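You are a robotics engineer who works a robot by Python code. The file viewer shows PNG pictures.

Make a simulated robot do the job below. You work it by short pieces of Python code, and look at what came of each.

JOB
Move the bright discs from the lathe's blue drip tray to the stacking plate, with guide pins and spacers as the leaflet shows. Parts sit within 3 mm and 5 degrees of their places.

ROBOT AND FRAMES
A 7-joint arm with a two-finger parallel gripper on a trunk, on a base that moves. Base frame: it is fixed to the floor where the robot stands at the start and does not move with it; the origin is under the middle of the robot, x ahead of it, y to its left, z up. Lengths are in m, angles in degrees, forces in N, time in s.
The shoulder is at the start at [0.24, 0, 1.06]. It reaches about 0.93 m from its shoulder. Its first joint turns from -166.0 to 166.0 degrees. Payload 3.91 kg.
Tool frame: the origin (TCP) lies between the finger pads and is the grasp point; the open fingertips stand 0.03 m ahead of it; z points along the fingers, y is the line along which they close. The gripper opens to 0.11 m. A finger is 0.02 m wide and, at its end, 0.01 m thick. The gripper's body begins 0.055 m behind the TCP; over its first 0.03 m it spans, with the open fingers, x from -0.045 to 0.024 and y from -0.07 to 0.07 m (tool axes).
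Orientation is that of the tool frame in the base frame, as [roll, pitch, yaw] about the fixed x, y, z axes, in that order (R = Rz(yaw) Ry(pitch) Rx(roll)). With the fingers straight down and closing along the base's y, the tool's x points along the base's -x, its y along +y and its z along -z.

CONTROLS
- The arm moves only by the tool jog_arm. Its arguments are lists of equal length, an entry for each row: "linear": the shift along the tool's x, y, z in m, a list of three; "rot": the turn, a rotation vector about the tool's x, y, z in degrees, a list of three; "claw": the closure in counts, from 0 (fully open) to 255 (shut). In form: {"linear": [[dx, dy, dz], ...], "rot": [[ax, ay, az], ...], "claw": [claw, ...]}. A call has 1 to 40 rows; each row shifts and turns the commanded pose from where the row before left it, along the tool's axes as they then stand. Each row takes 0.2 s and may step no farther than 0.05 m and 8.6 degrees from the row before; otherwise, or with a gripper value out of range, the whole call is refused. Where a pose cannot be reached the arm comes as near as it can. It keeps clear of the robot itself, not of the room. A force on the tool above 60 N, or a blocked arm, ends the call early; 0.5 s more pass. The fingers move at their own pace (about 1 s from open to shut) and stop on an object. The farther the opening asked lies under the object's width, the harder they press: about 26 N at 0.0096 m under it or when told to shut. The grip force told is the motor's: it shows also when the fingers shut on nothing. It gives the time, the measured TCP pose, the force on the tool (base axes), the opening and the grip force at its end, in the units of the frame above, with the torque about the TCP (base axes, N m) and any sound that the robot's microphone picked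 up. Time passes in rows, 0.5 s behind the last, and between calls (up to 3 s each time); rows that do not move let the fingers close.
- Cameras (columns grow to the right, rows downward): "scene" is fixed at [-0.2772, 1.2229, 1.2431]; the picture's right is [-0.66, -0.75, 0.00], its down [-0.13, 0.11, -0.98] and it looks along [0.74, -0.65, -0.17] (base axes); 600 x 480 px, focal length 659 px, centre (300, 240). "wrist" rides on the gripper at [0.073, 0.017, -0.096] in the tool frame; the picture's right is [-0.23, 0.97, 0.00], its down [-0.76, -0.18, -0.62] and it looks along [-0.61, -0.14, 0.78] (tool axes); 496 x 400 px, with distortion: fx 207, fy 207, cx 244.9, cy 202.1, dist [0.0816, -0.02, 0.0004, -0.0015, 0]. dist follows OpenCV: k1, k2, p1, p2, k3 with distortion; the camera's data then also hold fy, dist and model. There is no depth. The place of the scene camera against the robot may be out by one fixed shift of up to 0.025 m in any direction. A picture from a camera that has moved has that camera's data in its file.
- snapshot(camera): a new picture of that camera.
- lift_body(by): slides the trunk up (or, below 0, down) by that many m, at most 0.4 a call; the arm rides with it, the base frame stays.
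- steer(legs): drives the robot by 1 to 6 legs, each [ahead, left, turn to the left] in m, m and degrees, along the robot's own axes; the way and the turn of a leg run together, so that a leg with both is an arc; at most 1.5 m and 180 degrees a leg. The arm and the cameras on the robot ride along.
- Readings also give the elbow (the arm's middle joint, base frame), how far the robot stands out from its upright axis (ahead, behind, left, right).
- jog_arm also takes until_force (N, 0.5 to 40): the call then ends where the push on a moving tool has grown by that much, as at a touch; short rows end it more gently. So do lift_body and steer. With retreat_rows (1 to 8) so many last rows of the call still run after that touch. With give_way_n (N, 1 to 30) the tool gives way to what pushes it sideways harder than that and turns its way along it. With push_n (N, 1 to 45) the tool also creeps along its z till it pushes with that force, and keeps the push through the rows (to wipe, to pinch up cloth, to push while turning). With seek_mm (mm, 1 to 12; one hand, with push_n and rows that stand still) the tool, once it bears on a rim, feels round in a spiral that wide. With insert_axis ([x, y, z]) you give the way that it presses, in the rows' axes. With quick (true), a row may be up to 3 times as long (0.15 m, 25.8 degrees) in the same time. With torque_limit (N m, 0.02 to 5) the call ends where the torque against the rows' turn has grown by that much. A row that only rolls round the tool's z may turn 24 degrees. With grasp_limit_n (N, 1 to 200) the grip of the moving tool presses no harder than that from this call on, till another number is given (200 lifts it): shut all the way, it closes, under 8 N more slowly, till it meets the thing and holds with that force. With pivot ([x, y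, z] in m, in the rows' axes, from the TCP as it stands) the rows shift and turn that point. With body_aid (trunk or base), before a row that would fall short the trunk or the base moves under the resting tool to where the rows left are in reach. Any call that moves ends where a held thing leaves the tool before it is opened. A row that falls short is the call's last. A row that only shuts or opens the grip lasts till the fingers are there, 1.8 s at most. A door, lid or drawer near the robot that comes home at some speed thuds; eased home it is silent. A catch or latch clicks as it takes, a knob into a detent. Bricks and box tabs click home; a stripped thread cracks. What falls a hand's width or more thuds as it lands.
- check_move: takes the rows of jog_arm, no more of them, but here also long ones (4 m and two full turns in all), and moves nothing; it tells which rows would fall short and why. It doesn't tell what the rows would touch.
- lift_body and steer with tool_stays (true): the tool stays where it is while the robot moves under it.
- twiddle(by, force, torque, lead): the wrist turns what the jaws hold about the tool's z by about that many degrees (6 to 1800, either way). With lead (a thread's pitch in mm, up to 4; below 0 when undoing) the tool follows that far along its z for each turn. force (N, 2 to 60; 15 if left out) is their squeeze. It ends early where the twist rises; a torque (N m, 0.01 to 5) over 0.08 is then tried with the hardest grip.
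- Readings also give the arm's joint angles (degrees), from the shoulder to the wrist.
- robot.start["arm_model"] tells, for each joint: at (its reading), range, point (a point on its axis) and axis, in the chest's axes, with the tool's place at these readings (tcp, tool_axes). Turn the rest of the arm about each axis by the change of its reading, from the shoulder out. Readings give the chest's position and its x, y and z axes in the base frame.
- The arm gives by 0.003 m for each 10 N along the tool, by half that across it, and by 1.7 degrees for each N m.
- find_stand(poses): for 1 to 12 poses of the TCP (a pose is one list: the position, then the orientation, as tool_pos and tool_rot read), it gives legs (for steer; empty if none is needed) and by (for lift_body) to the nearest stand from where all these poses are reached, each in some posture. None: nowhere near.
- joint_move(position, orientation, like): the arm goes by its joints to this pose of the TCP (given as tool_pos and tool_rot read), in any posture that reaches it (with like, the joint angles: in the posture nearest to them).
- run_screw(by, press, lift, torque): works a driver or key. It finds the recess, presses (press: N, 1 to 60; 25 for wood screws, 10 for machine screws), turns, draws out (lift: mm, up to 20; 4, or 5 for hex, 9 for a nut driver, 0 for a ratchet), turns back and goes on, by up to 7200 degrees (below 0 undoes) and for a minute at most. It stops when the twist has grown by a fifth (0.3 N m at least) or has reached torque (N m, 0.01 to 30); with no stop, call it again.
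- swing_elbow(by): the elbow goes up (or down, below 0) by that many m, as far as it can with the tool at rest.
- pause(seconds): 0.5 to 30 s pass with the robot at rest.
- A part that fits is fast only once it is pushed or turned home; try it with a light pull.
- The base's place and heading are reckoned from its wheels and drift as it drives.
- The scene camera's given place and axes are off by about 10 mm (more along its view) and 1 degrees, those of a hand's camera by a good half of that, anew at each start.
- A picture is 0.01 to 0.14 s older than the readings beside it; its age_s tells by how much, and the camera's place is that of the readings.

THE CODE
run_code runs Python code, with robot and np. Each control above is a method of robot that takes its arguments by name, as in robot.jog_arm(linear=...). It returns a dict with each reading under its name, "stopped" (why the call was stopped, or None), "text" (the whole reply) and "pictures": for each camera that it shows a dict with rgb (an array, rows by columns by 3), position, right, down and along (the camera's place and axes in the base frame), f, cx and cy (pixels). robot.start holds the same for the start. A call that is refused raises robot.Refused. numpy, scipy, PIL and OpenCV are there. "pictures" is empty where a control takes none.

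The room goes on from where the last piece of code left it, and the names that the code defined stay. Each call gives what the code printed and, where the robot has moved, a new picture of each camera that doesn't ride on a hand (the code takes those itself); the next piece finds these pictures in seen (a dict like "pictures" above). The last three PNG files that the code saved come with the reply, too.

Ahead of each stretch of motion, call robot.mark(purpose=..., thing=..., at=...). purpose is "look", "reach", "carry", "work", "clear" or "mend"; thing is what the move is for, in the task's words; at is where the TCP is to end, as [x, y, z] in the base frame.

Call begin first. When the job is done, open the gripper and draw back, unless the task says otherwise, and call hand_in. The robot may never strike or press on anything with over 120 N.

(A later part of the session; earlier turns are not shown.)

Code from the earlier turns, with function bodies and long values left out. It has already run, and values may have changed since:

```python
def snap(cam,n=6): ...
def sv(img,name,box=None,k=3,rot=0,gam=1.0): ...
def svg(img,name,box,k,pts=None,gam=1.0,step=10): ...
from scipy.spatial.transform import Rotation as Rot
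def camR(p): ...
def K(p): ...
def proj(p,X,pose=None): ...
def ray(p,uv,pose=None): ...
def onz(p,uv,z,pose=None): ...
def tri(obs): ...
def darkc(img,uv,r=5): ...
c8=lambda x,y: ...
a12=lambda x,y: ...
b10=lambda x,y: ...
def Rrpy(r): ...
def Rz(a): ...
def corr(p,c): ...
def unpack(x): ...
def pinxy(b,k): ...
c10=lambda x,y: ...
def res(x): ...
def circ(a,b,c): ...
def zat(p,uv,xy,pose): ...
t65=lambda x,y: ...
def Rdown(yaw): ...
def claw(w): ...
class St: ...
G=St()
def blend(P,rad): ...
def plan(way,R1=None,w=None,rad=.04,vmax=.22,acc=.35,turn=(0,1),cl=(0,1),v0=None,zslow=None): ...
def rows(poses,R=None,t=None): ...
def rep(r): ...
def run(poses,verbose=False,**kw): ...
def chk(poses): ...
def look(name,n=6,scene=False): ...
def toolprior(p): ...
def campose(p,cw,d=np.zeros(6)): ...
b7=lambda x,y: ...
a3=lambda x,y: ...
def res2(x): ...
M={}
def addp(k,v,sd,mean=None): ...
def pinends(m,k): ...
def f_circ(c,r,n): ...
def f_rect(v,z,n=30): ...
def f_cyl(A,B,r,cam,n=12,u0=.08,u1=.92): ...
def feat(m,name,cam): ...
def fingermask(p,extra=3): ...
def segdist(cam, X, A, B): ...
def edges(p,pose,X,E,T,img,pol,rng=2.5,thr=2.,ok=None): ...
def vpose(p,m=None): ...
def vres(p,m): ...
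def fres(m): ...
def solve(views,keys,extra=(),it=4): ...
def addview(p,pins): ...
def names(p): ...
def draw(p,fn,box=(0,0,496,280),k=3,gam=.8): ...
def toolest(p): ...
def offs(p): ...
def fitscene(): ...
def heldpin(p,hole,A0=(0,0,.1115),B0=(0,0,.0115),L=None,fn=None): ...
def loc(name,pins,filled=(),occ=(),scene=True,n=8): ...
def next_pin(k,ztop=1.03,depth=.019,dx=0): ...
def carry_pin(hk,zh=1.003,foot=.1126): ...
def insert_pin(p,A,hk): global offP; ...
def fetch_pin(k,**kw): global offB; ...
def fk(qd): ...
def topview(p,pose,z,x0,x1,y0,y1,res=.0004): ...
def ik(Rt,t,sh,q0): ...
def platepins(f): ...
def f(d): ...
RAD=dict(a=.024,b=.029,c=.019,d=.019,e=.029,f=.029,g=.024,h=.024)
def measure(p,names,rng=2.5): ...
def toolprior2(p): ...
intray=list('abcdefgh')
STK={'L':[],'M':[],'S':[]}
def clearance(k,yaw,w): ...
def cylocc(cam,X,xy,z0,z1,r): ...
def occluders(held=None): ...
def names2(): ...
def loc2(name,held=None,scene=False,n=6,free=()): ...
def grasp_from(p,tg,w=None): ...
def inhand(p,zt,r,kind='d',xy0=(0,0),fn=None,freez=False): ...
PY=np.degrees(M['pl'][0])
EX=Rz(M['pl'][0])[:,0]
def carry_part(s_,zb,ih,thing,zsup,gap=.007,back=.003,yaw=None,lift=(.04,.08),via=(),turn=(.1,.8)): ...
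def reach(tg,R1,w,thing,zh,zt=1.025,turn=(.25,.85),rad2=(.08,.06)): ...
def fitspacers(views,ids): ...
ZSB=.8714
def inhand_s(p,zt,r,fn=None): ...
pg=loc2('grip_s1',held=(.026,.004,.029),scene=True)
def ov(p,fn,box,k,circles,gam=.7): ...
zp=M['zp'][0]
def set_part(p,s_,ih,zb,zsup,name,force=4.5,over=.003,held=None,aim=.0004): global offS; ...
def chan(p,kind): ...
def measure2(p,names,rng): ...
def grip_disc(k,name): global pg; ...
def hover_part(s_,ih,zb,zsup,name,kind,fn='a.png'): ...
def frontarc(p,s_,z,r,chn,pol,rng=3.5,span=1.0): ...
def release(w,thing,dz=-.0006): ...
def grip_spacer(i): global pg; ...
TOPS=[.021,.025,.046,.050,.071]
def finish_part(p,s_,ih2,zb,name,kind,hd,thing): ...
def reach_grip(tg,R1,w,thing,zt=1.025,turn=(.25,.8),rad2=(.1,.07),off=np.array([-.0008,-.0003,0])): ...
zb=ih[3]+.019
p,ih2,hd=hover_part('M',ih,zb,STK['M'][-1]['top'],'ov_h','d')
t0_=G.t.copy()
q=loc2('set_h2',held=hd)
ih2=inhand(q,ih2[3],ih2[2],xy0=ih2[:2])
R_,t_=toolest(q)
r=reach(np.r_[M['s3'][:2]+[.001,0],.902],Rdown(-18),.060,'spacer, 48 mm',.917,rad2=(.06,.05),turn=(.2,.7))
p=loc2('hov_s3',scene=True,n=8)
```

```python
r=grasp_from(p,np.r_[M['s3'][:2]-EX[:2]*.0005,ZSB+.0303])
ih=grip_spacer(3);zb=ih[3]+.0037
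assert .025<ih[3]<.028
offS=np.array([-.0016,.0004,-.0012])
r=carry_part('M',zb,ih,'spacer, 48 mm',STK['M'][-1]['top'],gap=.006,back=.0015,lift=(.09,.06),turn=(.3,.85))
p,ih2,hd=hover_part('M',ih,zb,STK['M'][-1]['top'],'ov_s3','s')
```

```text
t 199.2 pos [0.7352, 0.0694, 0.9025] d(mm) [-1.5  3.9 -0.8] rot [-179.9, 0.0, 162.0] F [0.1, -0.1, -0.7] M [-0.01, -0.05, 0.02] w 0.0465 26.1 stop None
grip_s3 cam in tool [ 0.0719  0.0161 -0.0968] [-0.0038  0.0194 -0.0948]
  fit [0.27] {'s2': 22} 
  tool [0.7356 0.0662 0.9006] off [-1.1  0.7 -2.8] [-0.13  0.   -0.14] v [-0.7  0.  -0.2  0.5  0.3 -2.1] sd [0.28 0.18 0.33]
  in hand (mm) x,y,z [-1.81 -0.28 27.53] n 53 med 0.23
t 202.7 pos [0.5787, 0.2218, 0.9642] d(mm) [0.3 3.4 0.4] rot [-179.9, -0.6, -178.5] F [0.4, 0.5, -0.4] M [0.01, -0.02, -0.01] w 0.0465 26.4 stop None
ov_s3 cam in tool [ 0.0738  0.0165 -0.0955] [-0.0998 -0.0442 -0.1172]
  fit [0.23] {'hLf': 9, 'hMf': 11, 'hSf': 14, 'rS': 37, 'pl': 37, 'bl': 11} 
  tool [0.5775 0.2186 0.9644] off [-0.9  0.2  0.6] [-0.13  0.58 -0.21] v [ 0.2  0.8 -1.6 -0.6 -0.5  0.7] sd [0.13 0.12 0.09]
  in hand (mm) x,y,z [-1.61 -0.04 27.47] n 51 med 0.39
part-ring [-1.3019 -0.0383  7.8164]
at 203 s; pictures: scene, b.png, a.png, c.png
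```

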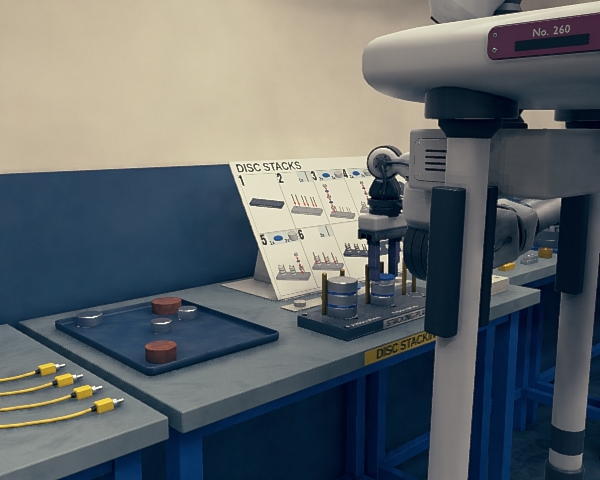

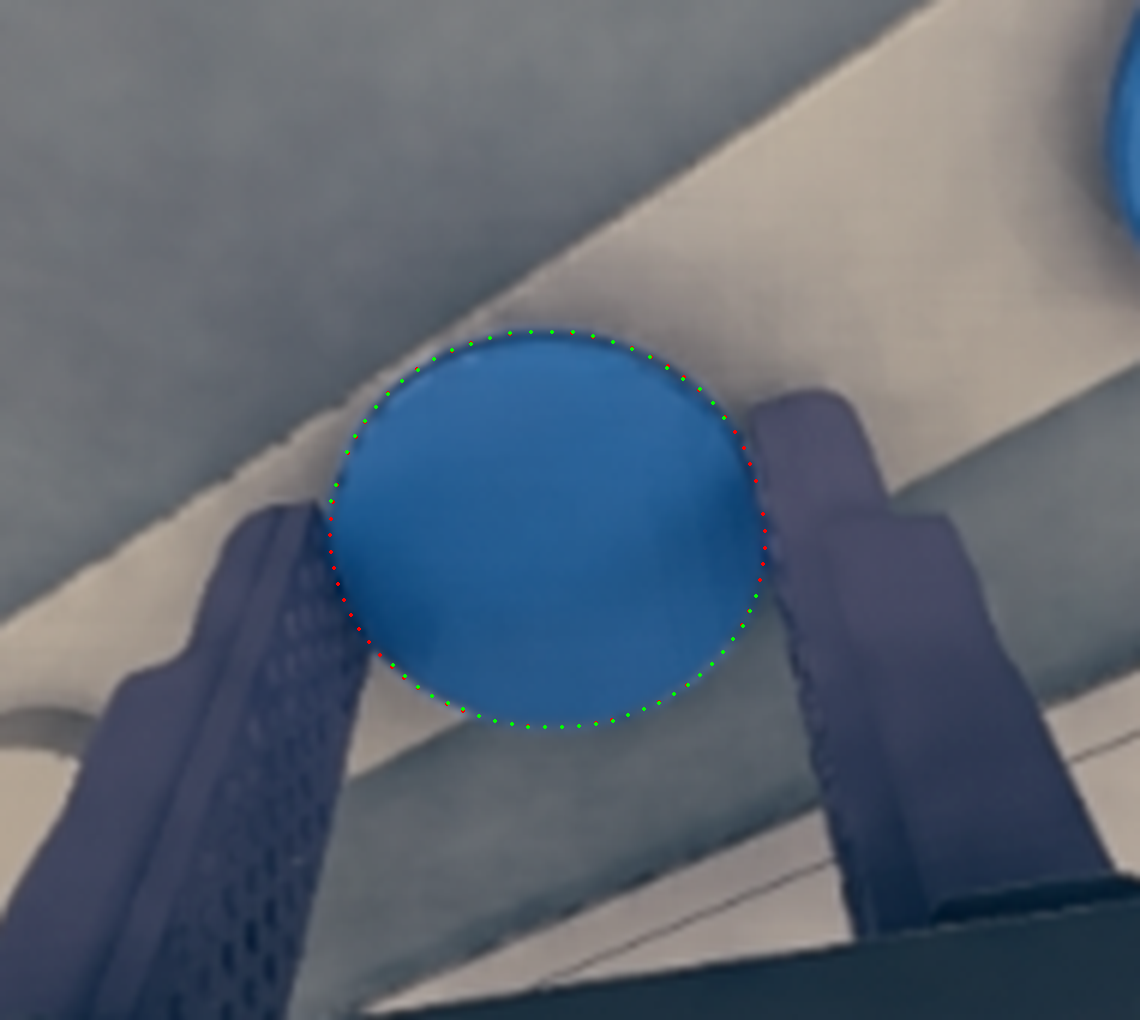

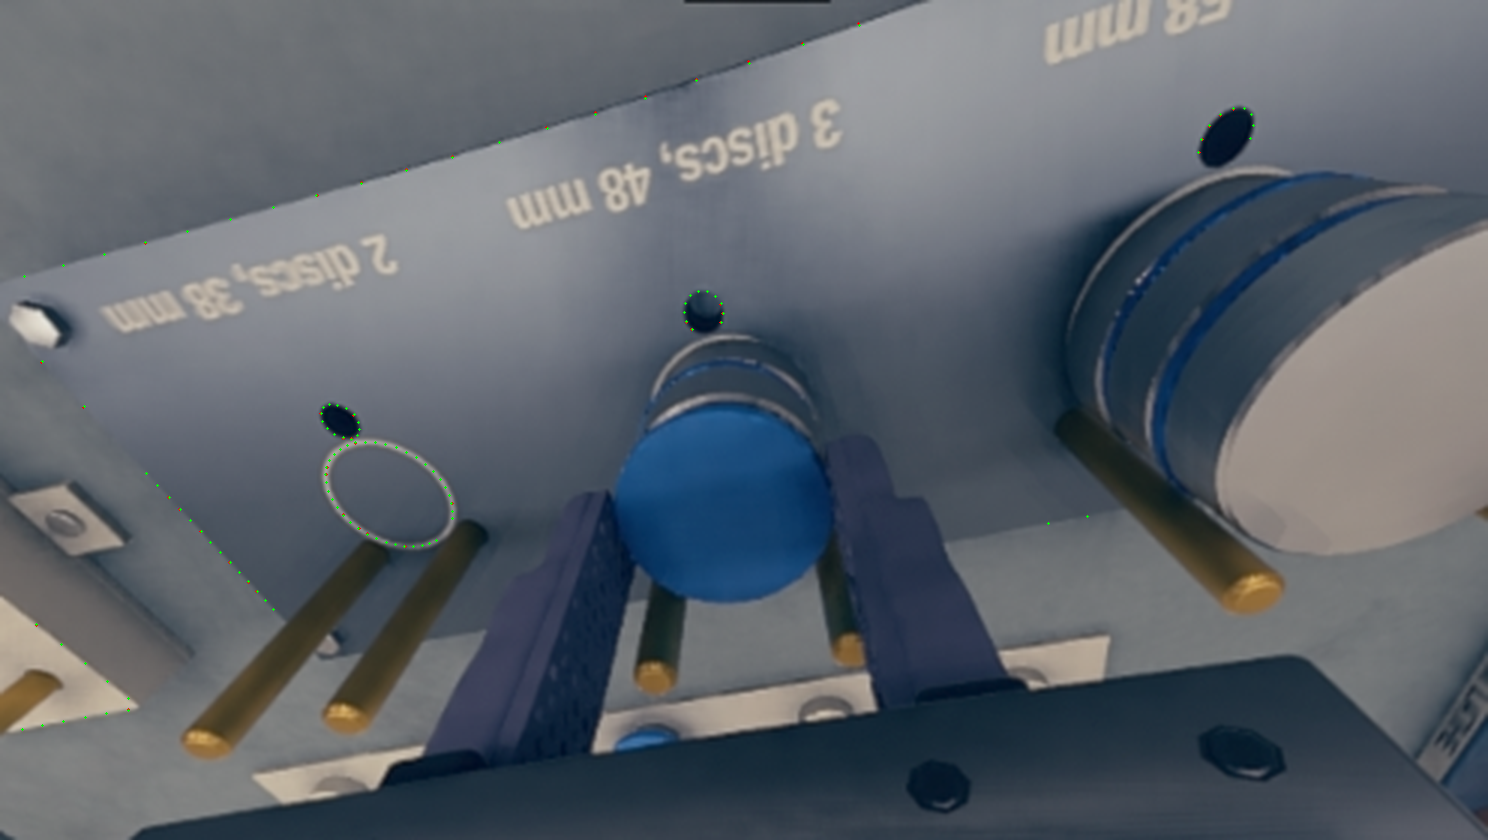

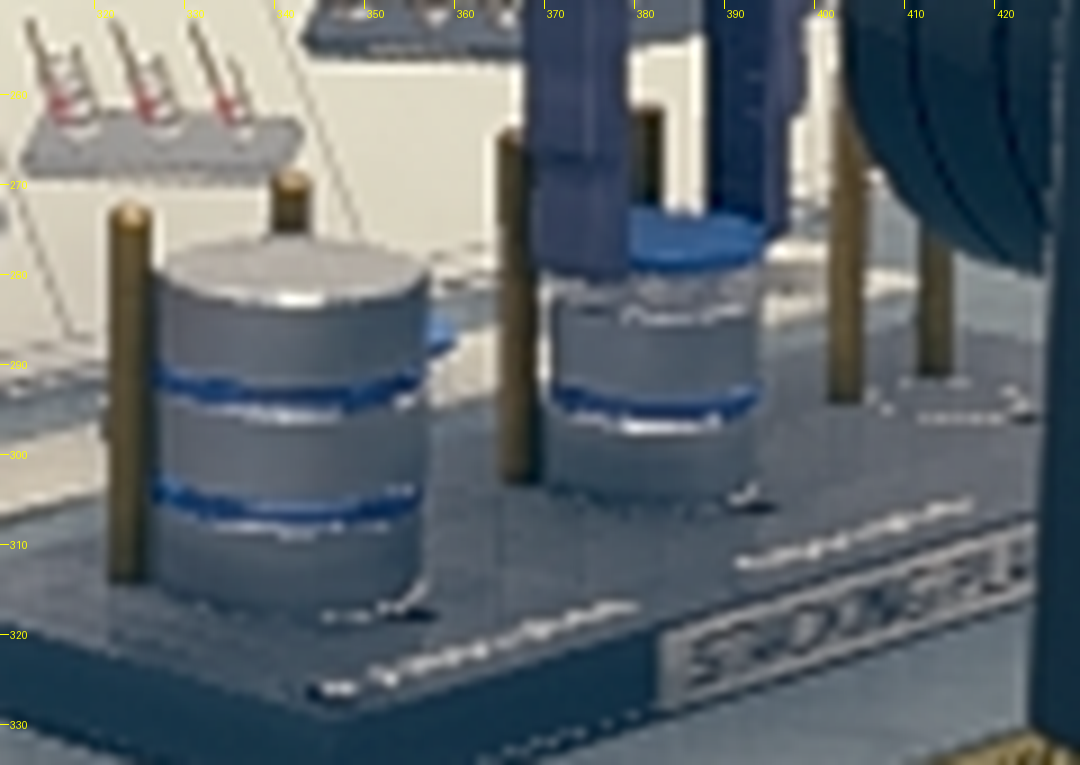

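```python
offT=np.array([-.0011,.0003])
q=finish_part(p,'M',ih2,zb,'set_s3','s',hd,'spacer, 48 mm')
r=reach(np.r_[M['da'][:2]+[0,-.0005],.8955],Rdown(PY),.058,'bright disc, 48 mm',.923,rad2=(.14,.08))
print(r['joint angles'])
p=loc2('hov_a',scene=True,free=['da'])
draw(p,'a.png');topview(p,vpose(p),.865,.82,.96,.62,.79,.00015).save('c.png')
```

```text
move [ 1.9  0.  -7.8]
t 204.7 pos [0.5795, 0.2214, 0.9557] d(mm) [-0.8  3.   1.2] rot [-179.9, -0.6, -178.5] F [0.7, 0.4, 0.8] M [0.0, -0.01, -0.05] w 0.0465 26.2 stop stopped in row 7: the force on the tool changed by as much as was asked; the commanded pose now lies on the row's line, as far along as the tool got
set_s3 cam in tool [ 0.0733  0.0171 -0.0968] [-0.114  -0.0508  0.0004]
  fit [0.24] {'hLf': 9, 'hMf': 11, 'hSf': 14, 'rS': 37, 'pl': 34, 'bl': 9} 
  tool [0.5791 0.2187 0.9565] off [-1.1  0.4  2. ] [-0.09  0.53 -0.2 ] v [ 0.3  0.2 -0.7 -0.1 -0.2  0.6] sd [0.12 0.11 0.08]
  part-ring [ 0.3  0.1 -0.1]
t 205.5 pos [0.5803, 0.2198, 0.9569] d(mm) [0.  1.4 1.1] rot [-179.9, -0.6, -178.5] F [0.5, -0.1, -0.2] M [0.0, 0.02, 0.0] w 0.0571 0.1 stop None
t 210.8 pos [0.8967, 0.7057, 0.9211] d(mm) [-1.   3.4 -1.9] rot [-179.9, -0.6, -178.5] F [-0.3, -0.1, 0.3] M [0.02, 0.02, -0.01] w 0.0571 0.0 stop None
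[-0.4, 99.8, -98.2, 49.3, -76.9, 90.7, -132.5]
hov_a cam in tool [ 0.0748  0.0168 -0.0967] [-0.2113  0.0465 -0.0966]
  fit [0.31] {'da': 47} 
  tool [0.8973 0.7025 0.9216] off [-0.4  0.1 -1.4] [-0.12  0.48 -0.09] v [-0.1  0.2 -0.   0.4  0.1  0.3] sd [0.95 0.95 0.46]
   da [0.8977 0.703  0.0242] [0.97 0.95 0.08]
at 211 s; pictures: scene, b.png, a.png, c.png
```

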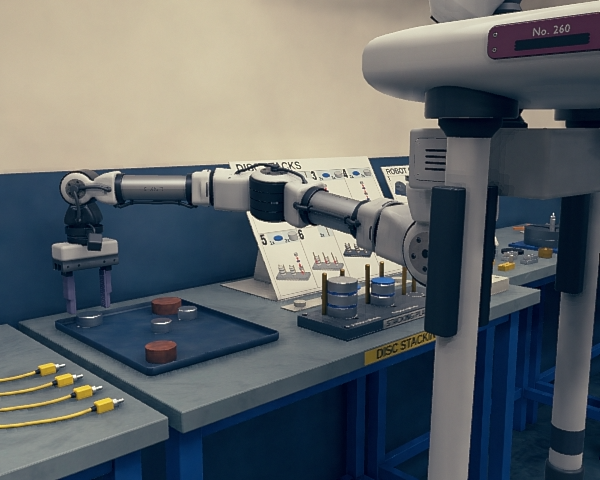

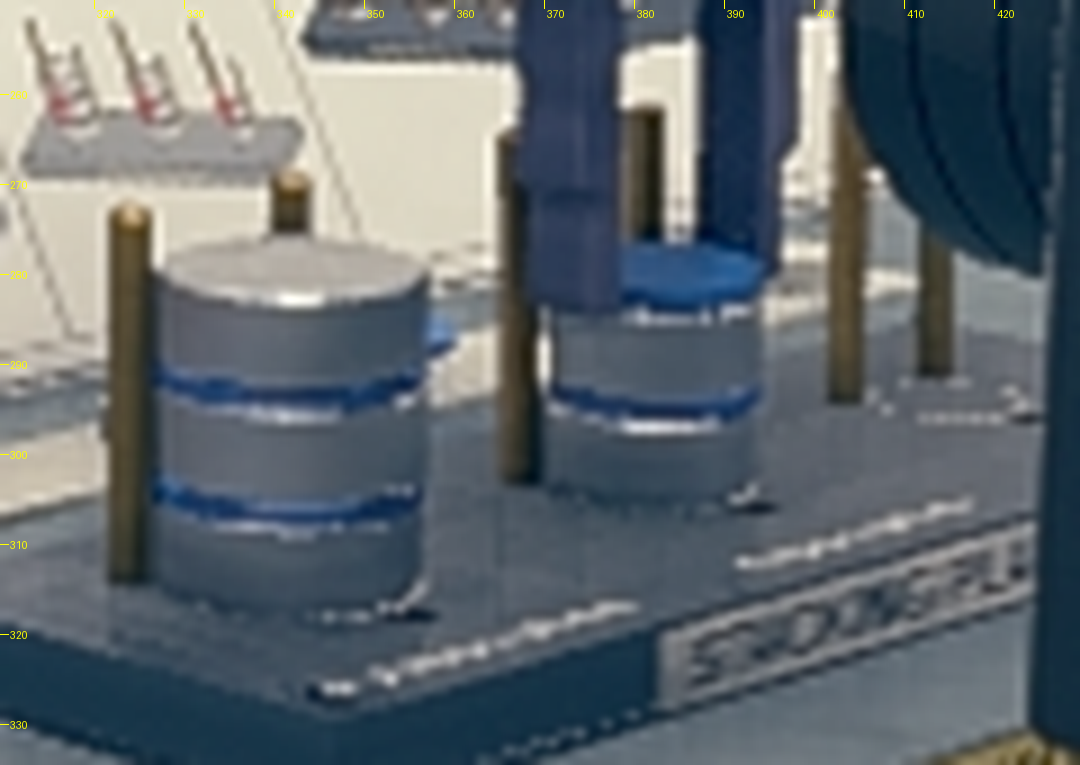

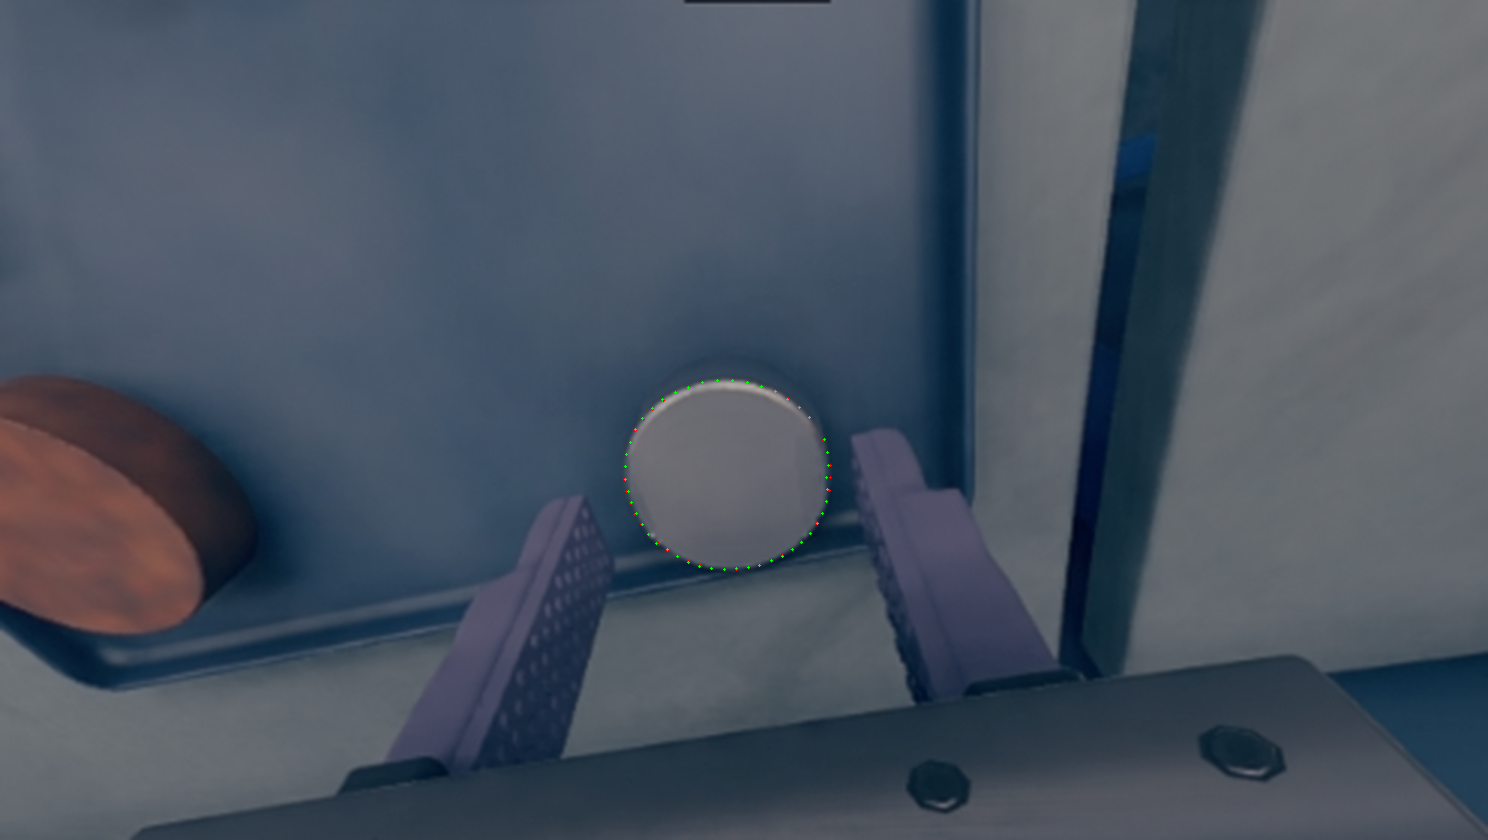

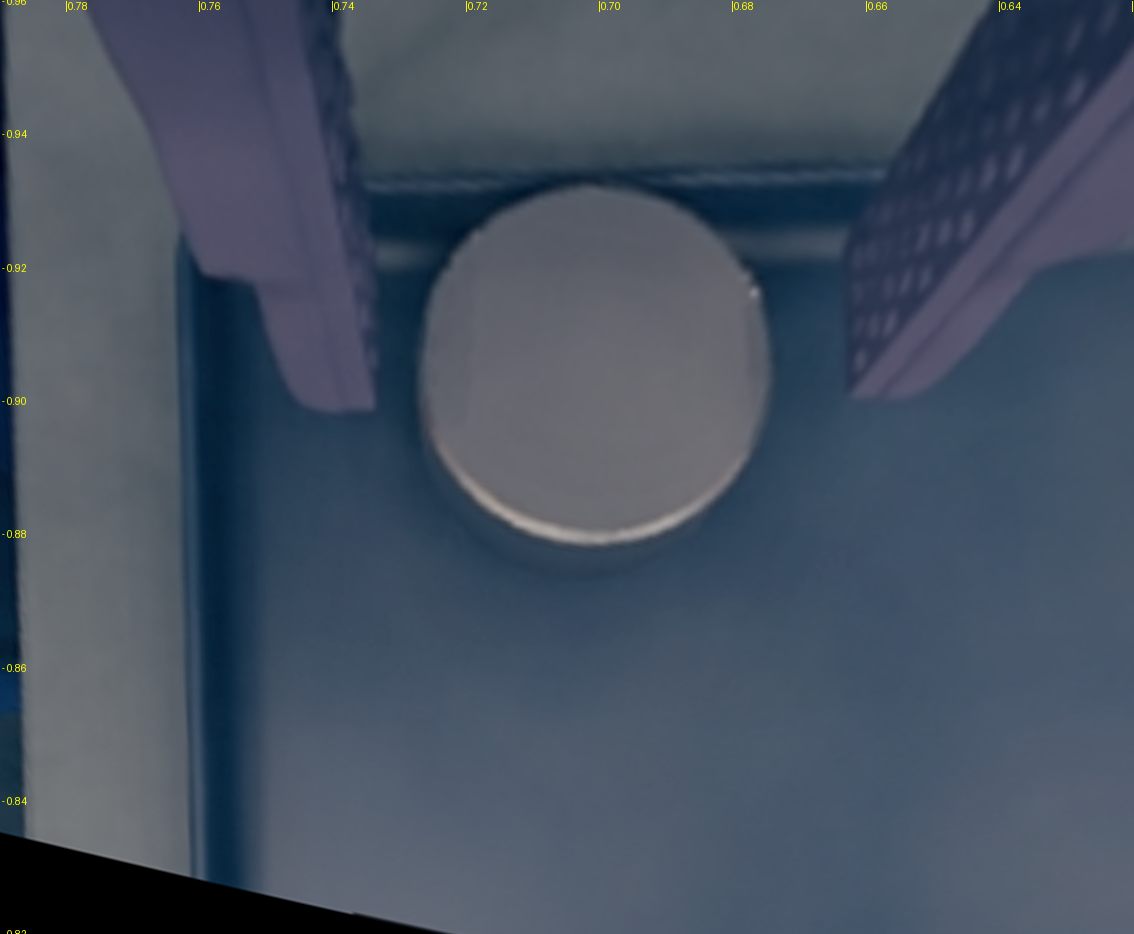

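```python
r=grasp_from(p,np.r_[M['da'][:2]-EX[:2]*.001,.8955])
ih=grip_disc('a','grip_a');zb=ih[3]+.019
G.R=Rot.from_rotvec(np.radians([-.1,.28,-.1])).as_matrix()@G.R
offS=np.array([-.001,.0003,-.001])
r=carry_part('M',zb,ih,'bright disc, 48 mm',STK['M'][-1]['top'],gap=.007,back=.0015,lift=(.125,.16))
p,ih2,hd=hover_part('M',ih,zb,STK['M'][-1]['top'],'ov_a','d')
```

```text
t 213.0 pos [0.895, 0.7074, 0.8948] d(mm) [-2.   4.5 -2.1] rot [-180.0, -0.6, -178.5] F [-0.3, -0.1, -0.6] M [-0.03, -0.02, -0.01] w 0.0471 26.1 stop None
grip_a cam in tool [ 0.0722  0.0173 -0.0974] [-0.0508 -0.0145 -0.0593]
  fit [] {} 
  tool [0.8964 0.7043 0.8953] off [-0.5  1.4 -1.6] [-0.01  0.55 -0.13] v [0. 0. 0. 0. 0. 0.] sd [1.  1.  0.7]
  in hand (mm) x,y,r,z [-1.63 -0.02 24.   15.24] n 48 med 0.23
t 218.5 pos [0.5785, 0.22, 0.97] d(mm) [ 0.5  1.8 -1.6] rot [180.0, 0.1, -178.5] F [-0.1, 0.0, -3.7] M [0.0, 0.01, 0.03] w 0.0471 26.2 stop None
ov_a cam in tool [ 0.0745  0.0172 -0.096 ] [ 0.0265 -0.0131 -0.1795]
  fit [0.22] {'hLf': 10, 'hMf': 11, 'hSf': 14, 'rS': 37, 'pl': 42, 'bl': 12, 'p20': 4} 
  tool [0.5773 0.2177 0.9706] off [-0.7 -0.5 -1. ] [-0.01 -0.05 -0.16] v [ 0.2  0.9 -1.4 -0.3  0.1  0.9] sd [0.13 0.12 0.09]
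  in hand (mm) x,y,r,z [-1.66 -0.   23.98 15.24] n 49 med 0.22
part-ring [-1.1632 -0.848   7.0203]
at 219 s; pictures: scene, a.png, c.png
```

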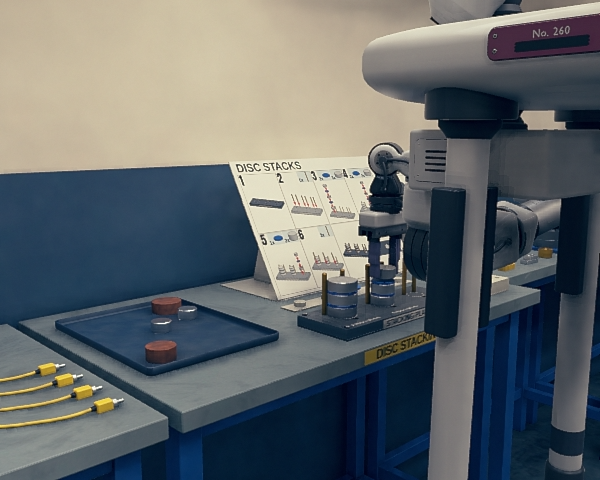

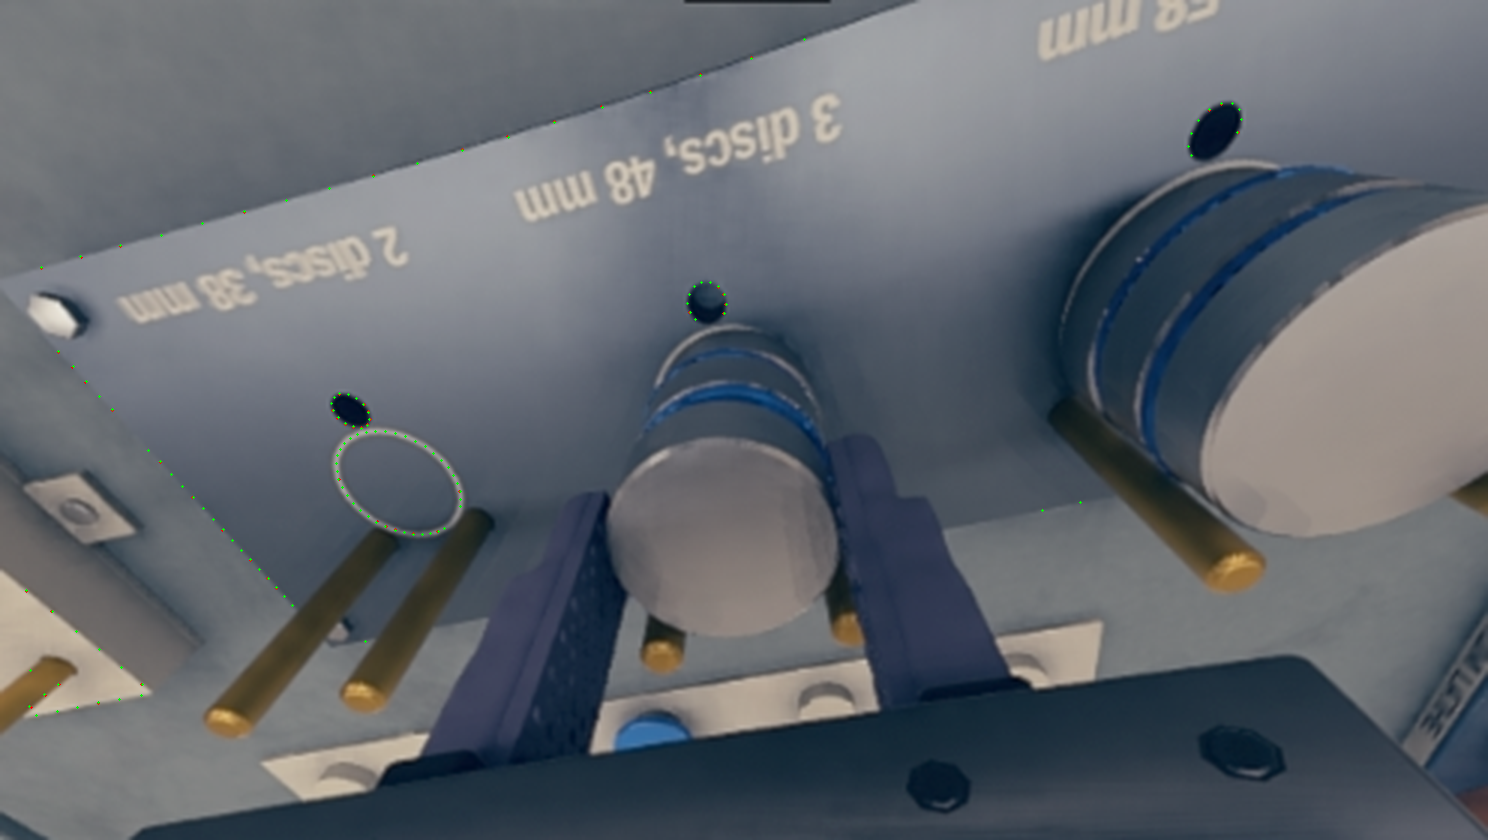

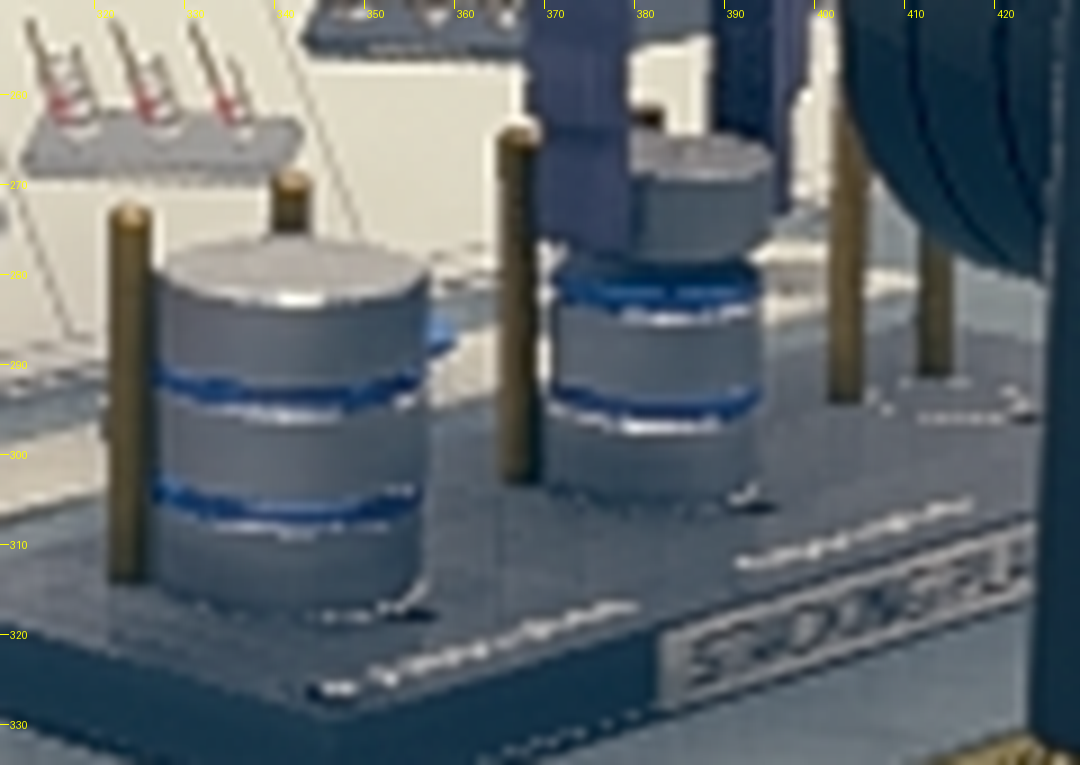

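```python
offT=np.array([-.0008,-.0002])
print('spacer offset',frontarc(p,'M',M['zp'][0]+.0463,.0238,'br',-1,span=.7))
q=finish_part(p,'M',ih2,zb,'set_a','d',hd,'bright disc, 48 mm')
for yaw in(1.5,-1.5):
    R1=Rdown(yaw);c=M['rS'][:2]
    print(yaw,chk([(G.R,np.r_[G.t[:2],1.025],100),(R1,np.r_[c-[.013,0],1.025],100),(R1,np.r_[c-[.010,0],.94],100),(R1,np.r_[c-[.003,0],.912],100)]))
```

```text
spacer offset (array([0.1, 0. ]), 25)
  move [ 1.6  0.6 -7. ]
t 220.7 pos [0.5802, 0.2212, 0.9628] d(mm) [0.6 2.4 0.7] rot [180.0, 0.1, -178.5] F [0.0, -0.6, -1.9] M [0.01, 0.02, -0.04] w 0.0471 25.8 stop stopped in row 8: the force on the tool changed by as much as was asked; the commanded pose now lies on the row's line, as far along as the tool got
set_a cam in tool [ 0.0742  0.0166 -0.099 ] [ 0.0849 -0.0179 -0.0806]
  fit [0.28] {'hLf': 9, 'hMf': 11, 'hSf': 14, 'rS': 37, 'pl': 39, 'bl': 10} 
  tool [0.5792 0.2186 0.9637] off [-0.4 -0.3  1.6] [ 0.02 -0.03 -0.16] v [ 0.1  0.8 -0.7 -0.2  0.1 -0.3] sd [0.12 0.12 0.08]
  part-ring [0.8 0.1 0.1]
t 221.6 pos [0.5803, 0.2212, 0.962] d(mm) [ 0.7  2.4 -2.1] rot [180.0, 0.0, -178.5] F [-0.5, -0.1, 0.3] M [0.01, -0.01, 0.01] w 0.0573 0.1 stop None
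1.5 every row is in reach
-1.5 every row is in reach
at 222 s; pictures: scene, b.png
```

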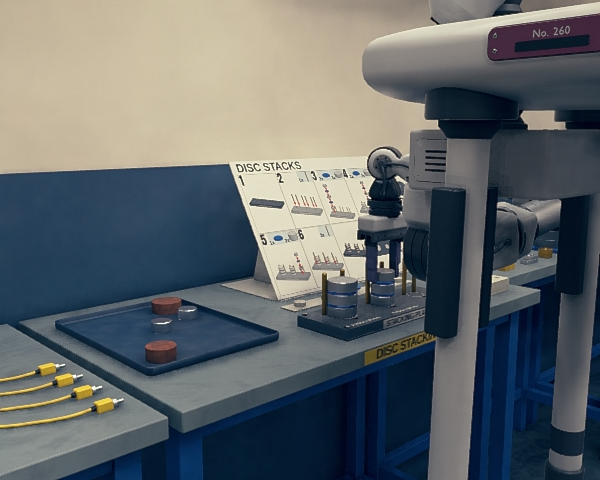

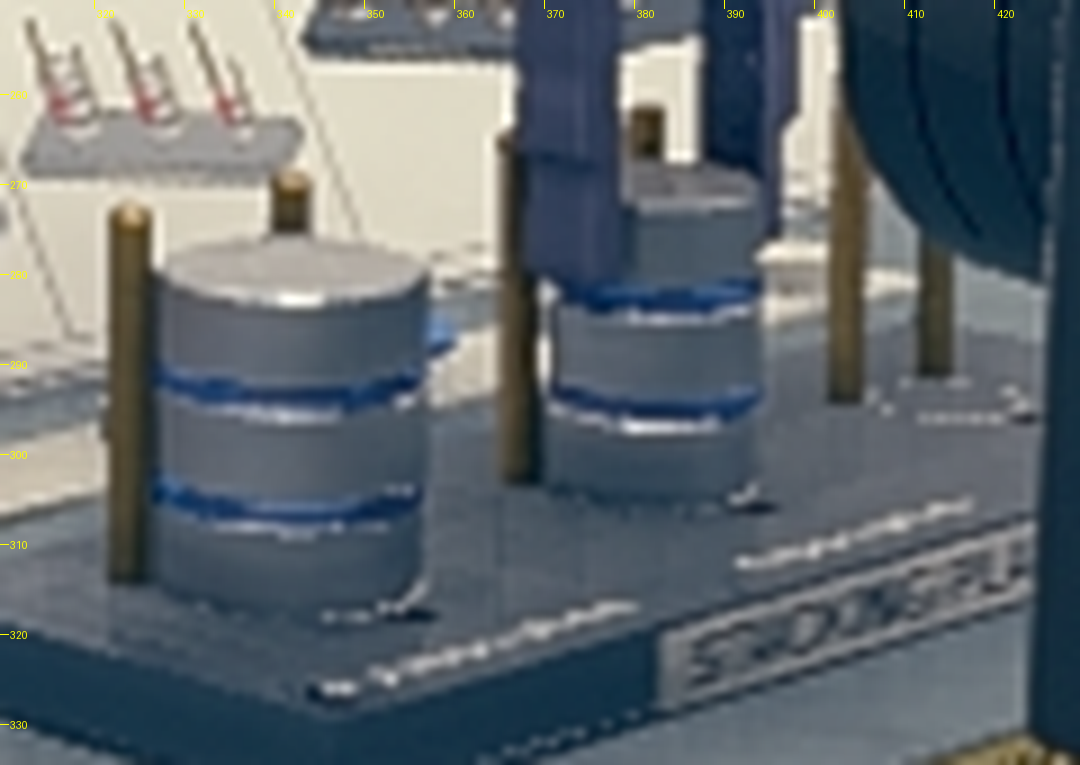

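```python
def grip_disc(k,name,x0=0):
    global pg
    intray.remove(k)
    pg=loc2(name,held=(.015,.02,RAD[k]+abs(x0)))
    w=G.last['grip_width'];assert abs(w+.001-2*RAD[k])<.002,w
    return inhand(pg,.0152,RAD[k],xy0=(x0,0),freez=True,fn='b.png')
r=reach_grip(np.r_[M['dd'][:2]-EX[:2]*.0025,.896],Rdown(.5),.052,'bright disc, 38 mm',off=np.array([-.0003,0,-.001]))
ih=grip_disc('d','grip_d',-.0025);zb=ih[3]+.019
offS=np.array([-.0005,0,-.001])
r=carry_part('S',zb,ih,'bright disc, 38 mm',M['zp'][0],gap=.007,back=.0015,lift=(.11,.14),yaw=.5)
print(r['joint angles'])
p,ih2,hd=hover_part('S',ih,zb,M['zp'][0],'ov_d','d')
```

```text
t 227.4 pos [0.7648, 0.6243, 0.8962] d(mm) [-1.2  2.6 -0.8] rot [-179.9, 0.1, -179.1] F [0.2, -0.1, 0.2] M [0.01, 0.01, -0.01] w 0.0371 25.9 stop None
grip_d cam in tool [ 0.0745  0.0163 -0.0971] [-0.0627  0.0145 -0.1664]
  fit [0.16] {'dc': 11} 
  tool [0.7645 0.6206 0.8965] off [-1.5 -1.  -0.5] [-0.11 -0.15  0.28] v [ 0.   0.  -0.3 -0.4 -0.4 -0. ] sd [0.5  0.57 0.52]
  in hand (mm) x,y,r,z [-3.15 -0.03 19.   15.27] n 46 med 0.15
t 233.0 pos [0.58, 0.1097, 0.9204] d(mm) [ 1.2  1.2 -1.3] rot [-179.9, 0.1, -179.1] F [0.7, 0.0, -2.6] M [-0.02, 0.02, 0.0] w 0.0371 25.7 stop None
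[104.5, 92.0, -81.5, 117.3, -84.5, 96.5, -167.7]
ov_d cam in tool [ 0.072   0.0184 -0.0951] [-0.1297 -0.0507 -0.0899]
  fit [0.19] {'hMf': 10, 'hSf': 8, 'pl': 29, 'bl': 19, 'p10': 8, 'p20': 5} 
  tool [0.5793 0.1075 0.9197] off [ 0.4 -1.  -1.9] [-0.14 -0.17  0.2 ] v [-0.3  0.2 -0.8 -0.9 -0.4 -0. ] sd [0.06 0.09 0.08]
  in hand (mm) x,y,r,z [-3.2  -0.08 18.98 15.27] n 46 med 0.26
part-ring [-0.4032 -1.144   6.063 ]
at 233 s; pictures: scene, b.png, a.png, c.png
```

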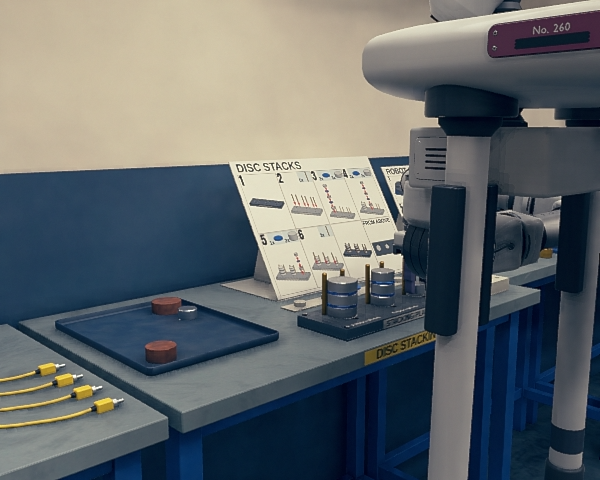

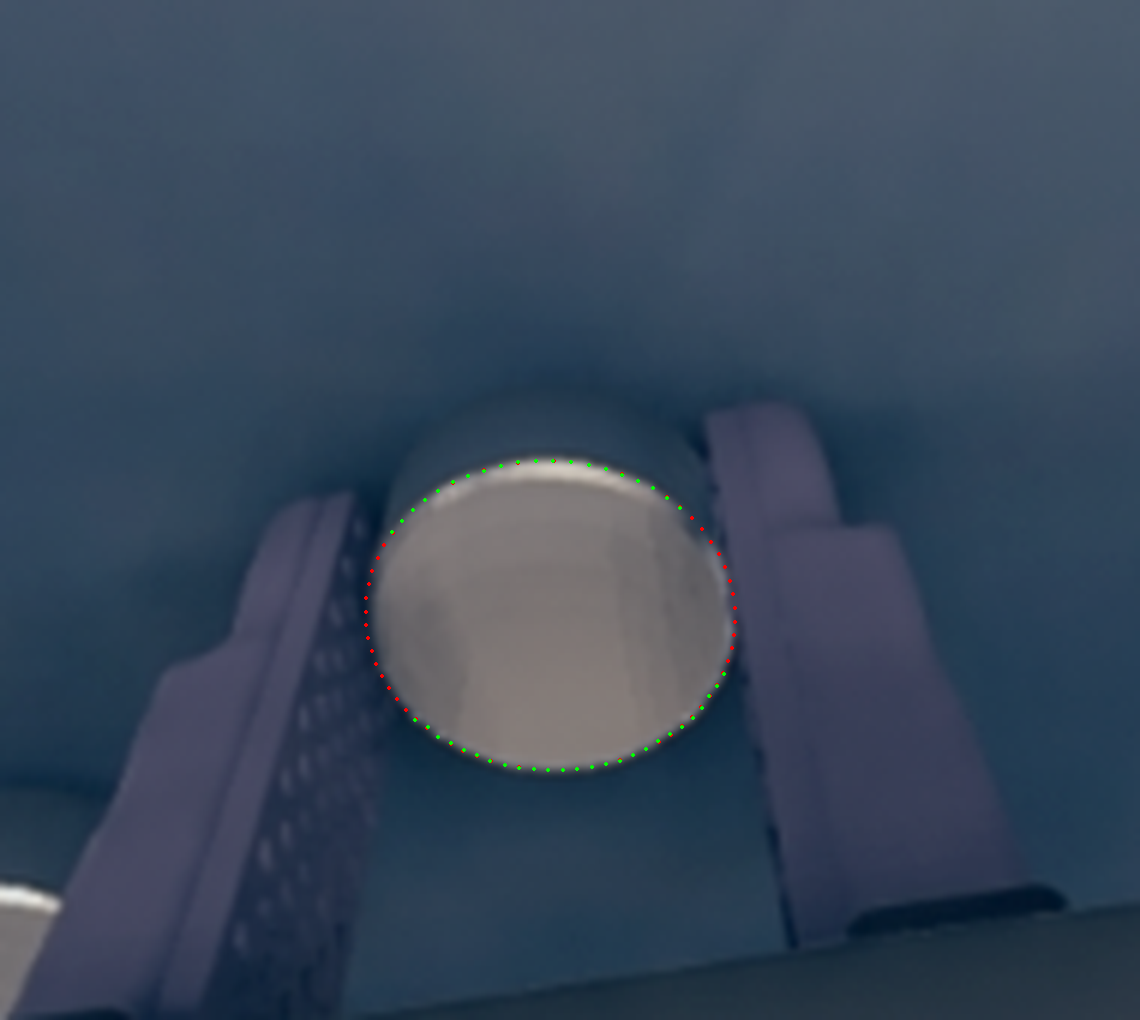

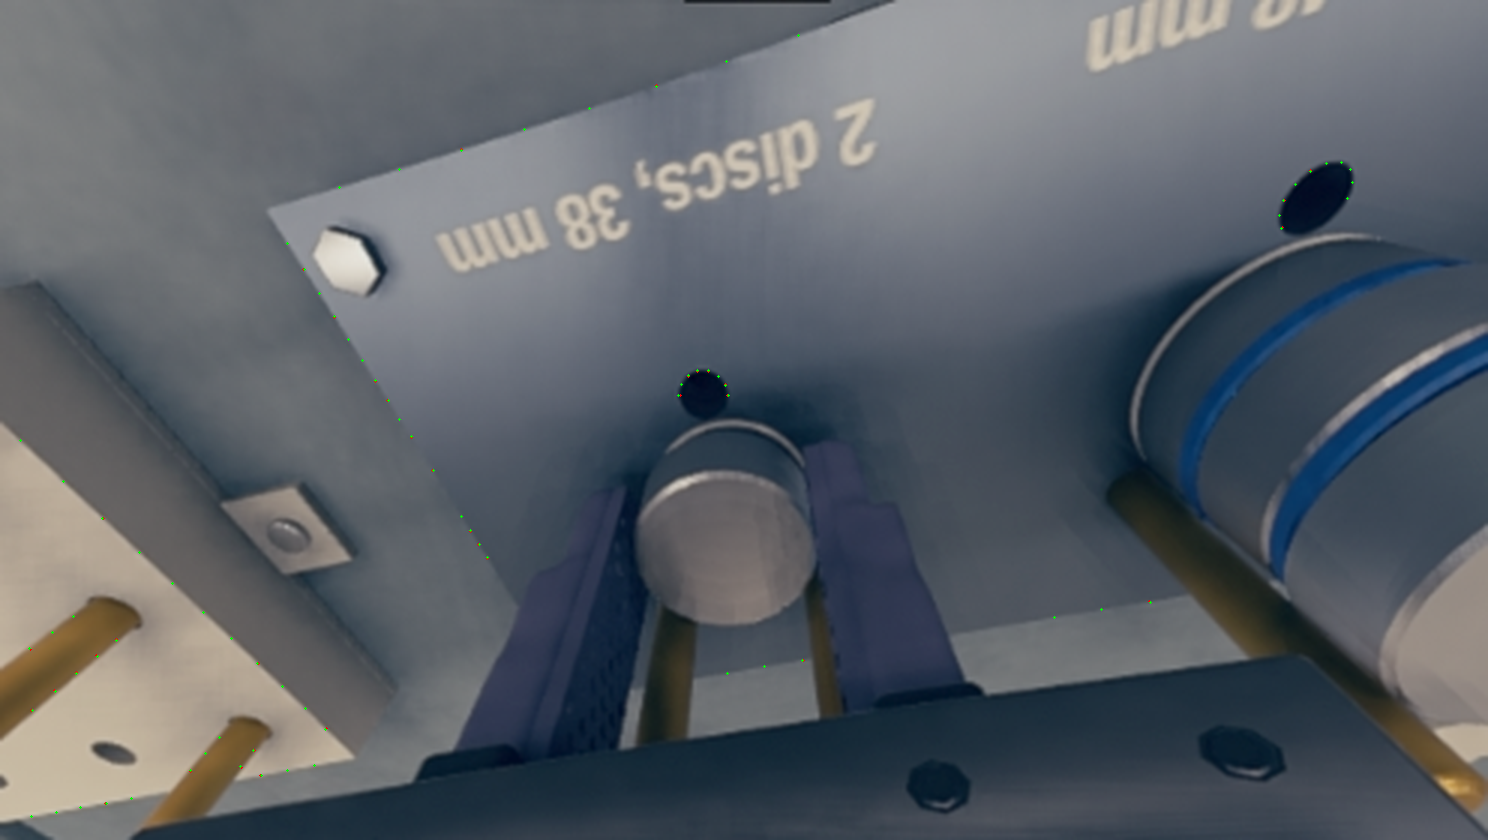

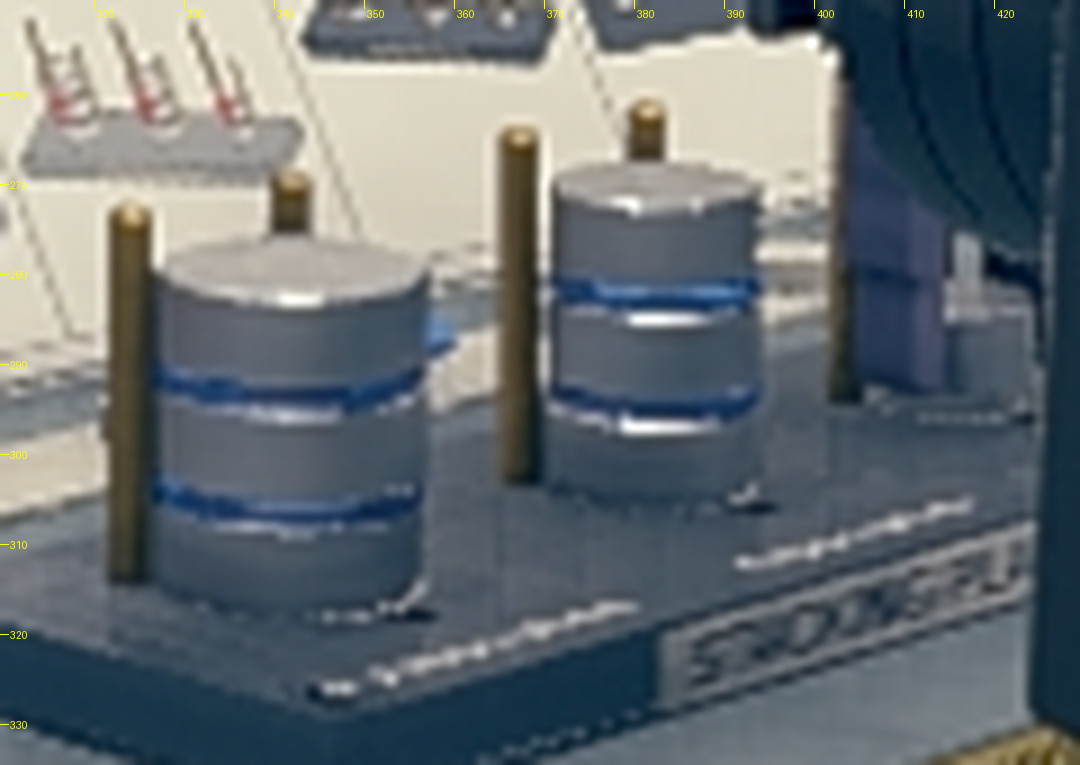

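```python
offT=np.array([.0002,-.0007])
q=finish_part(p,'S',ih2,zb,'set_d','d',hd,'bright disc, 38 mm')
r=reach(np.r_[M['s2'][:2]-EX[:2]*.002,.902],Rdown(.5),.050,'spacer, 38 mm',.917,rad2=(.06,.05),turn=(.2,.7))
print(r['joint angles'])
p=loc2('hov_s2',scene=True,n=8)
draw(p,'a.png');svg(p['scene']['rgb'],'c.png',(310,250,430,335),9,gam=.8)
```

```text
move [ 1.   1.  -6.1]
t 235.2 pos [0.5812, 0.1108, 0.9132] d(mm) [1.4 1.4 0.1] rot [-179.9, 0.1, -179.1] F [0.3, 0.7, -0.2] M [0.01, -0.04, -0.01] w 0.0371 25.4 stop stopped in row 8: the force on the tool changed by as much as was asked; the commanded pose now lies on the row's line, as far along as the tool got
set_d cam in tool [ 0.0739  0.0183 -0.0984] [-0.0603  0.008  -0.103 ]
  fit [0.17] {'hMf': 10, 'hSf': 7, 'pl': 29, 'bl': 15, 'p10': 6, 'p20': 3} 
  tool [0.5793 0.1088 0.9137] off [-0.4 -0.6  0.6] [-0.12 -0.16  0.2 ] v [-0.4 -0.1 -1.2 -1.  -0.2 -0.4] sd [0.06 0.09 0.07]
  part-ring [-0.3  0.2  0.1]
t 236.1 pos [0.5815, 0.1111, 0.9122] d(mm) [ 1.7  1.7 -2.9] rot [-179.9, 0.1, -179.1] F [0.1, -0.2, 0.7] M [0.01, -0.03, 0.0] w 0.0481 0.2 stop None
t 239.5 pos [0.731, 0.149, 0.9146] d(mm) [ 0.   2.  -2.4] rot [-179.9, 0.0, -179.1] F [-0.6, -0.6, 0.1] M [0.04, -0.03, 0.01] w 0.0491 0.0 stop None
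[79.8, 94.3, -85.5, 97.2, -85.1, 94.0, -163.1]
hov_s2 cam in tool [ 0.0724  0.0174 -0.0958] [ 0.123   0.1128 -0.0603]
  fit [0.24] {'s2': 22} 
  tool [0.7304 0.1457 0.913 ] off [-0.6 -1.3 -4. ] [-0.03  0.03  0.29] v [-0.1  0.1 -0.  -0.5 -0.7 -1.2] sd [0.35 0.14 0.48]
at 239 s; pictures: scene, b.png, a.png, c.png
```

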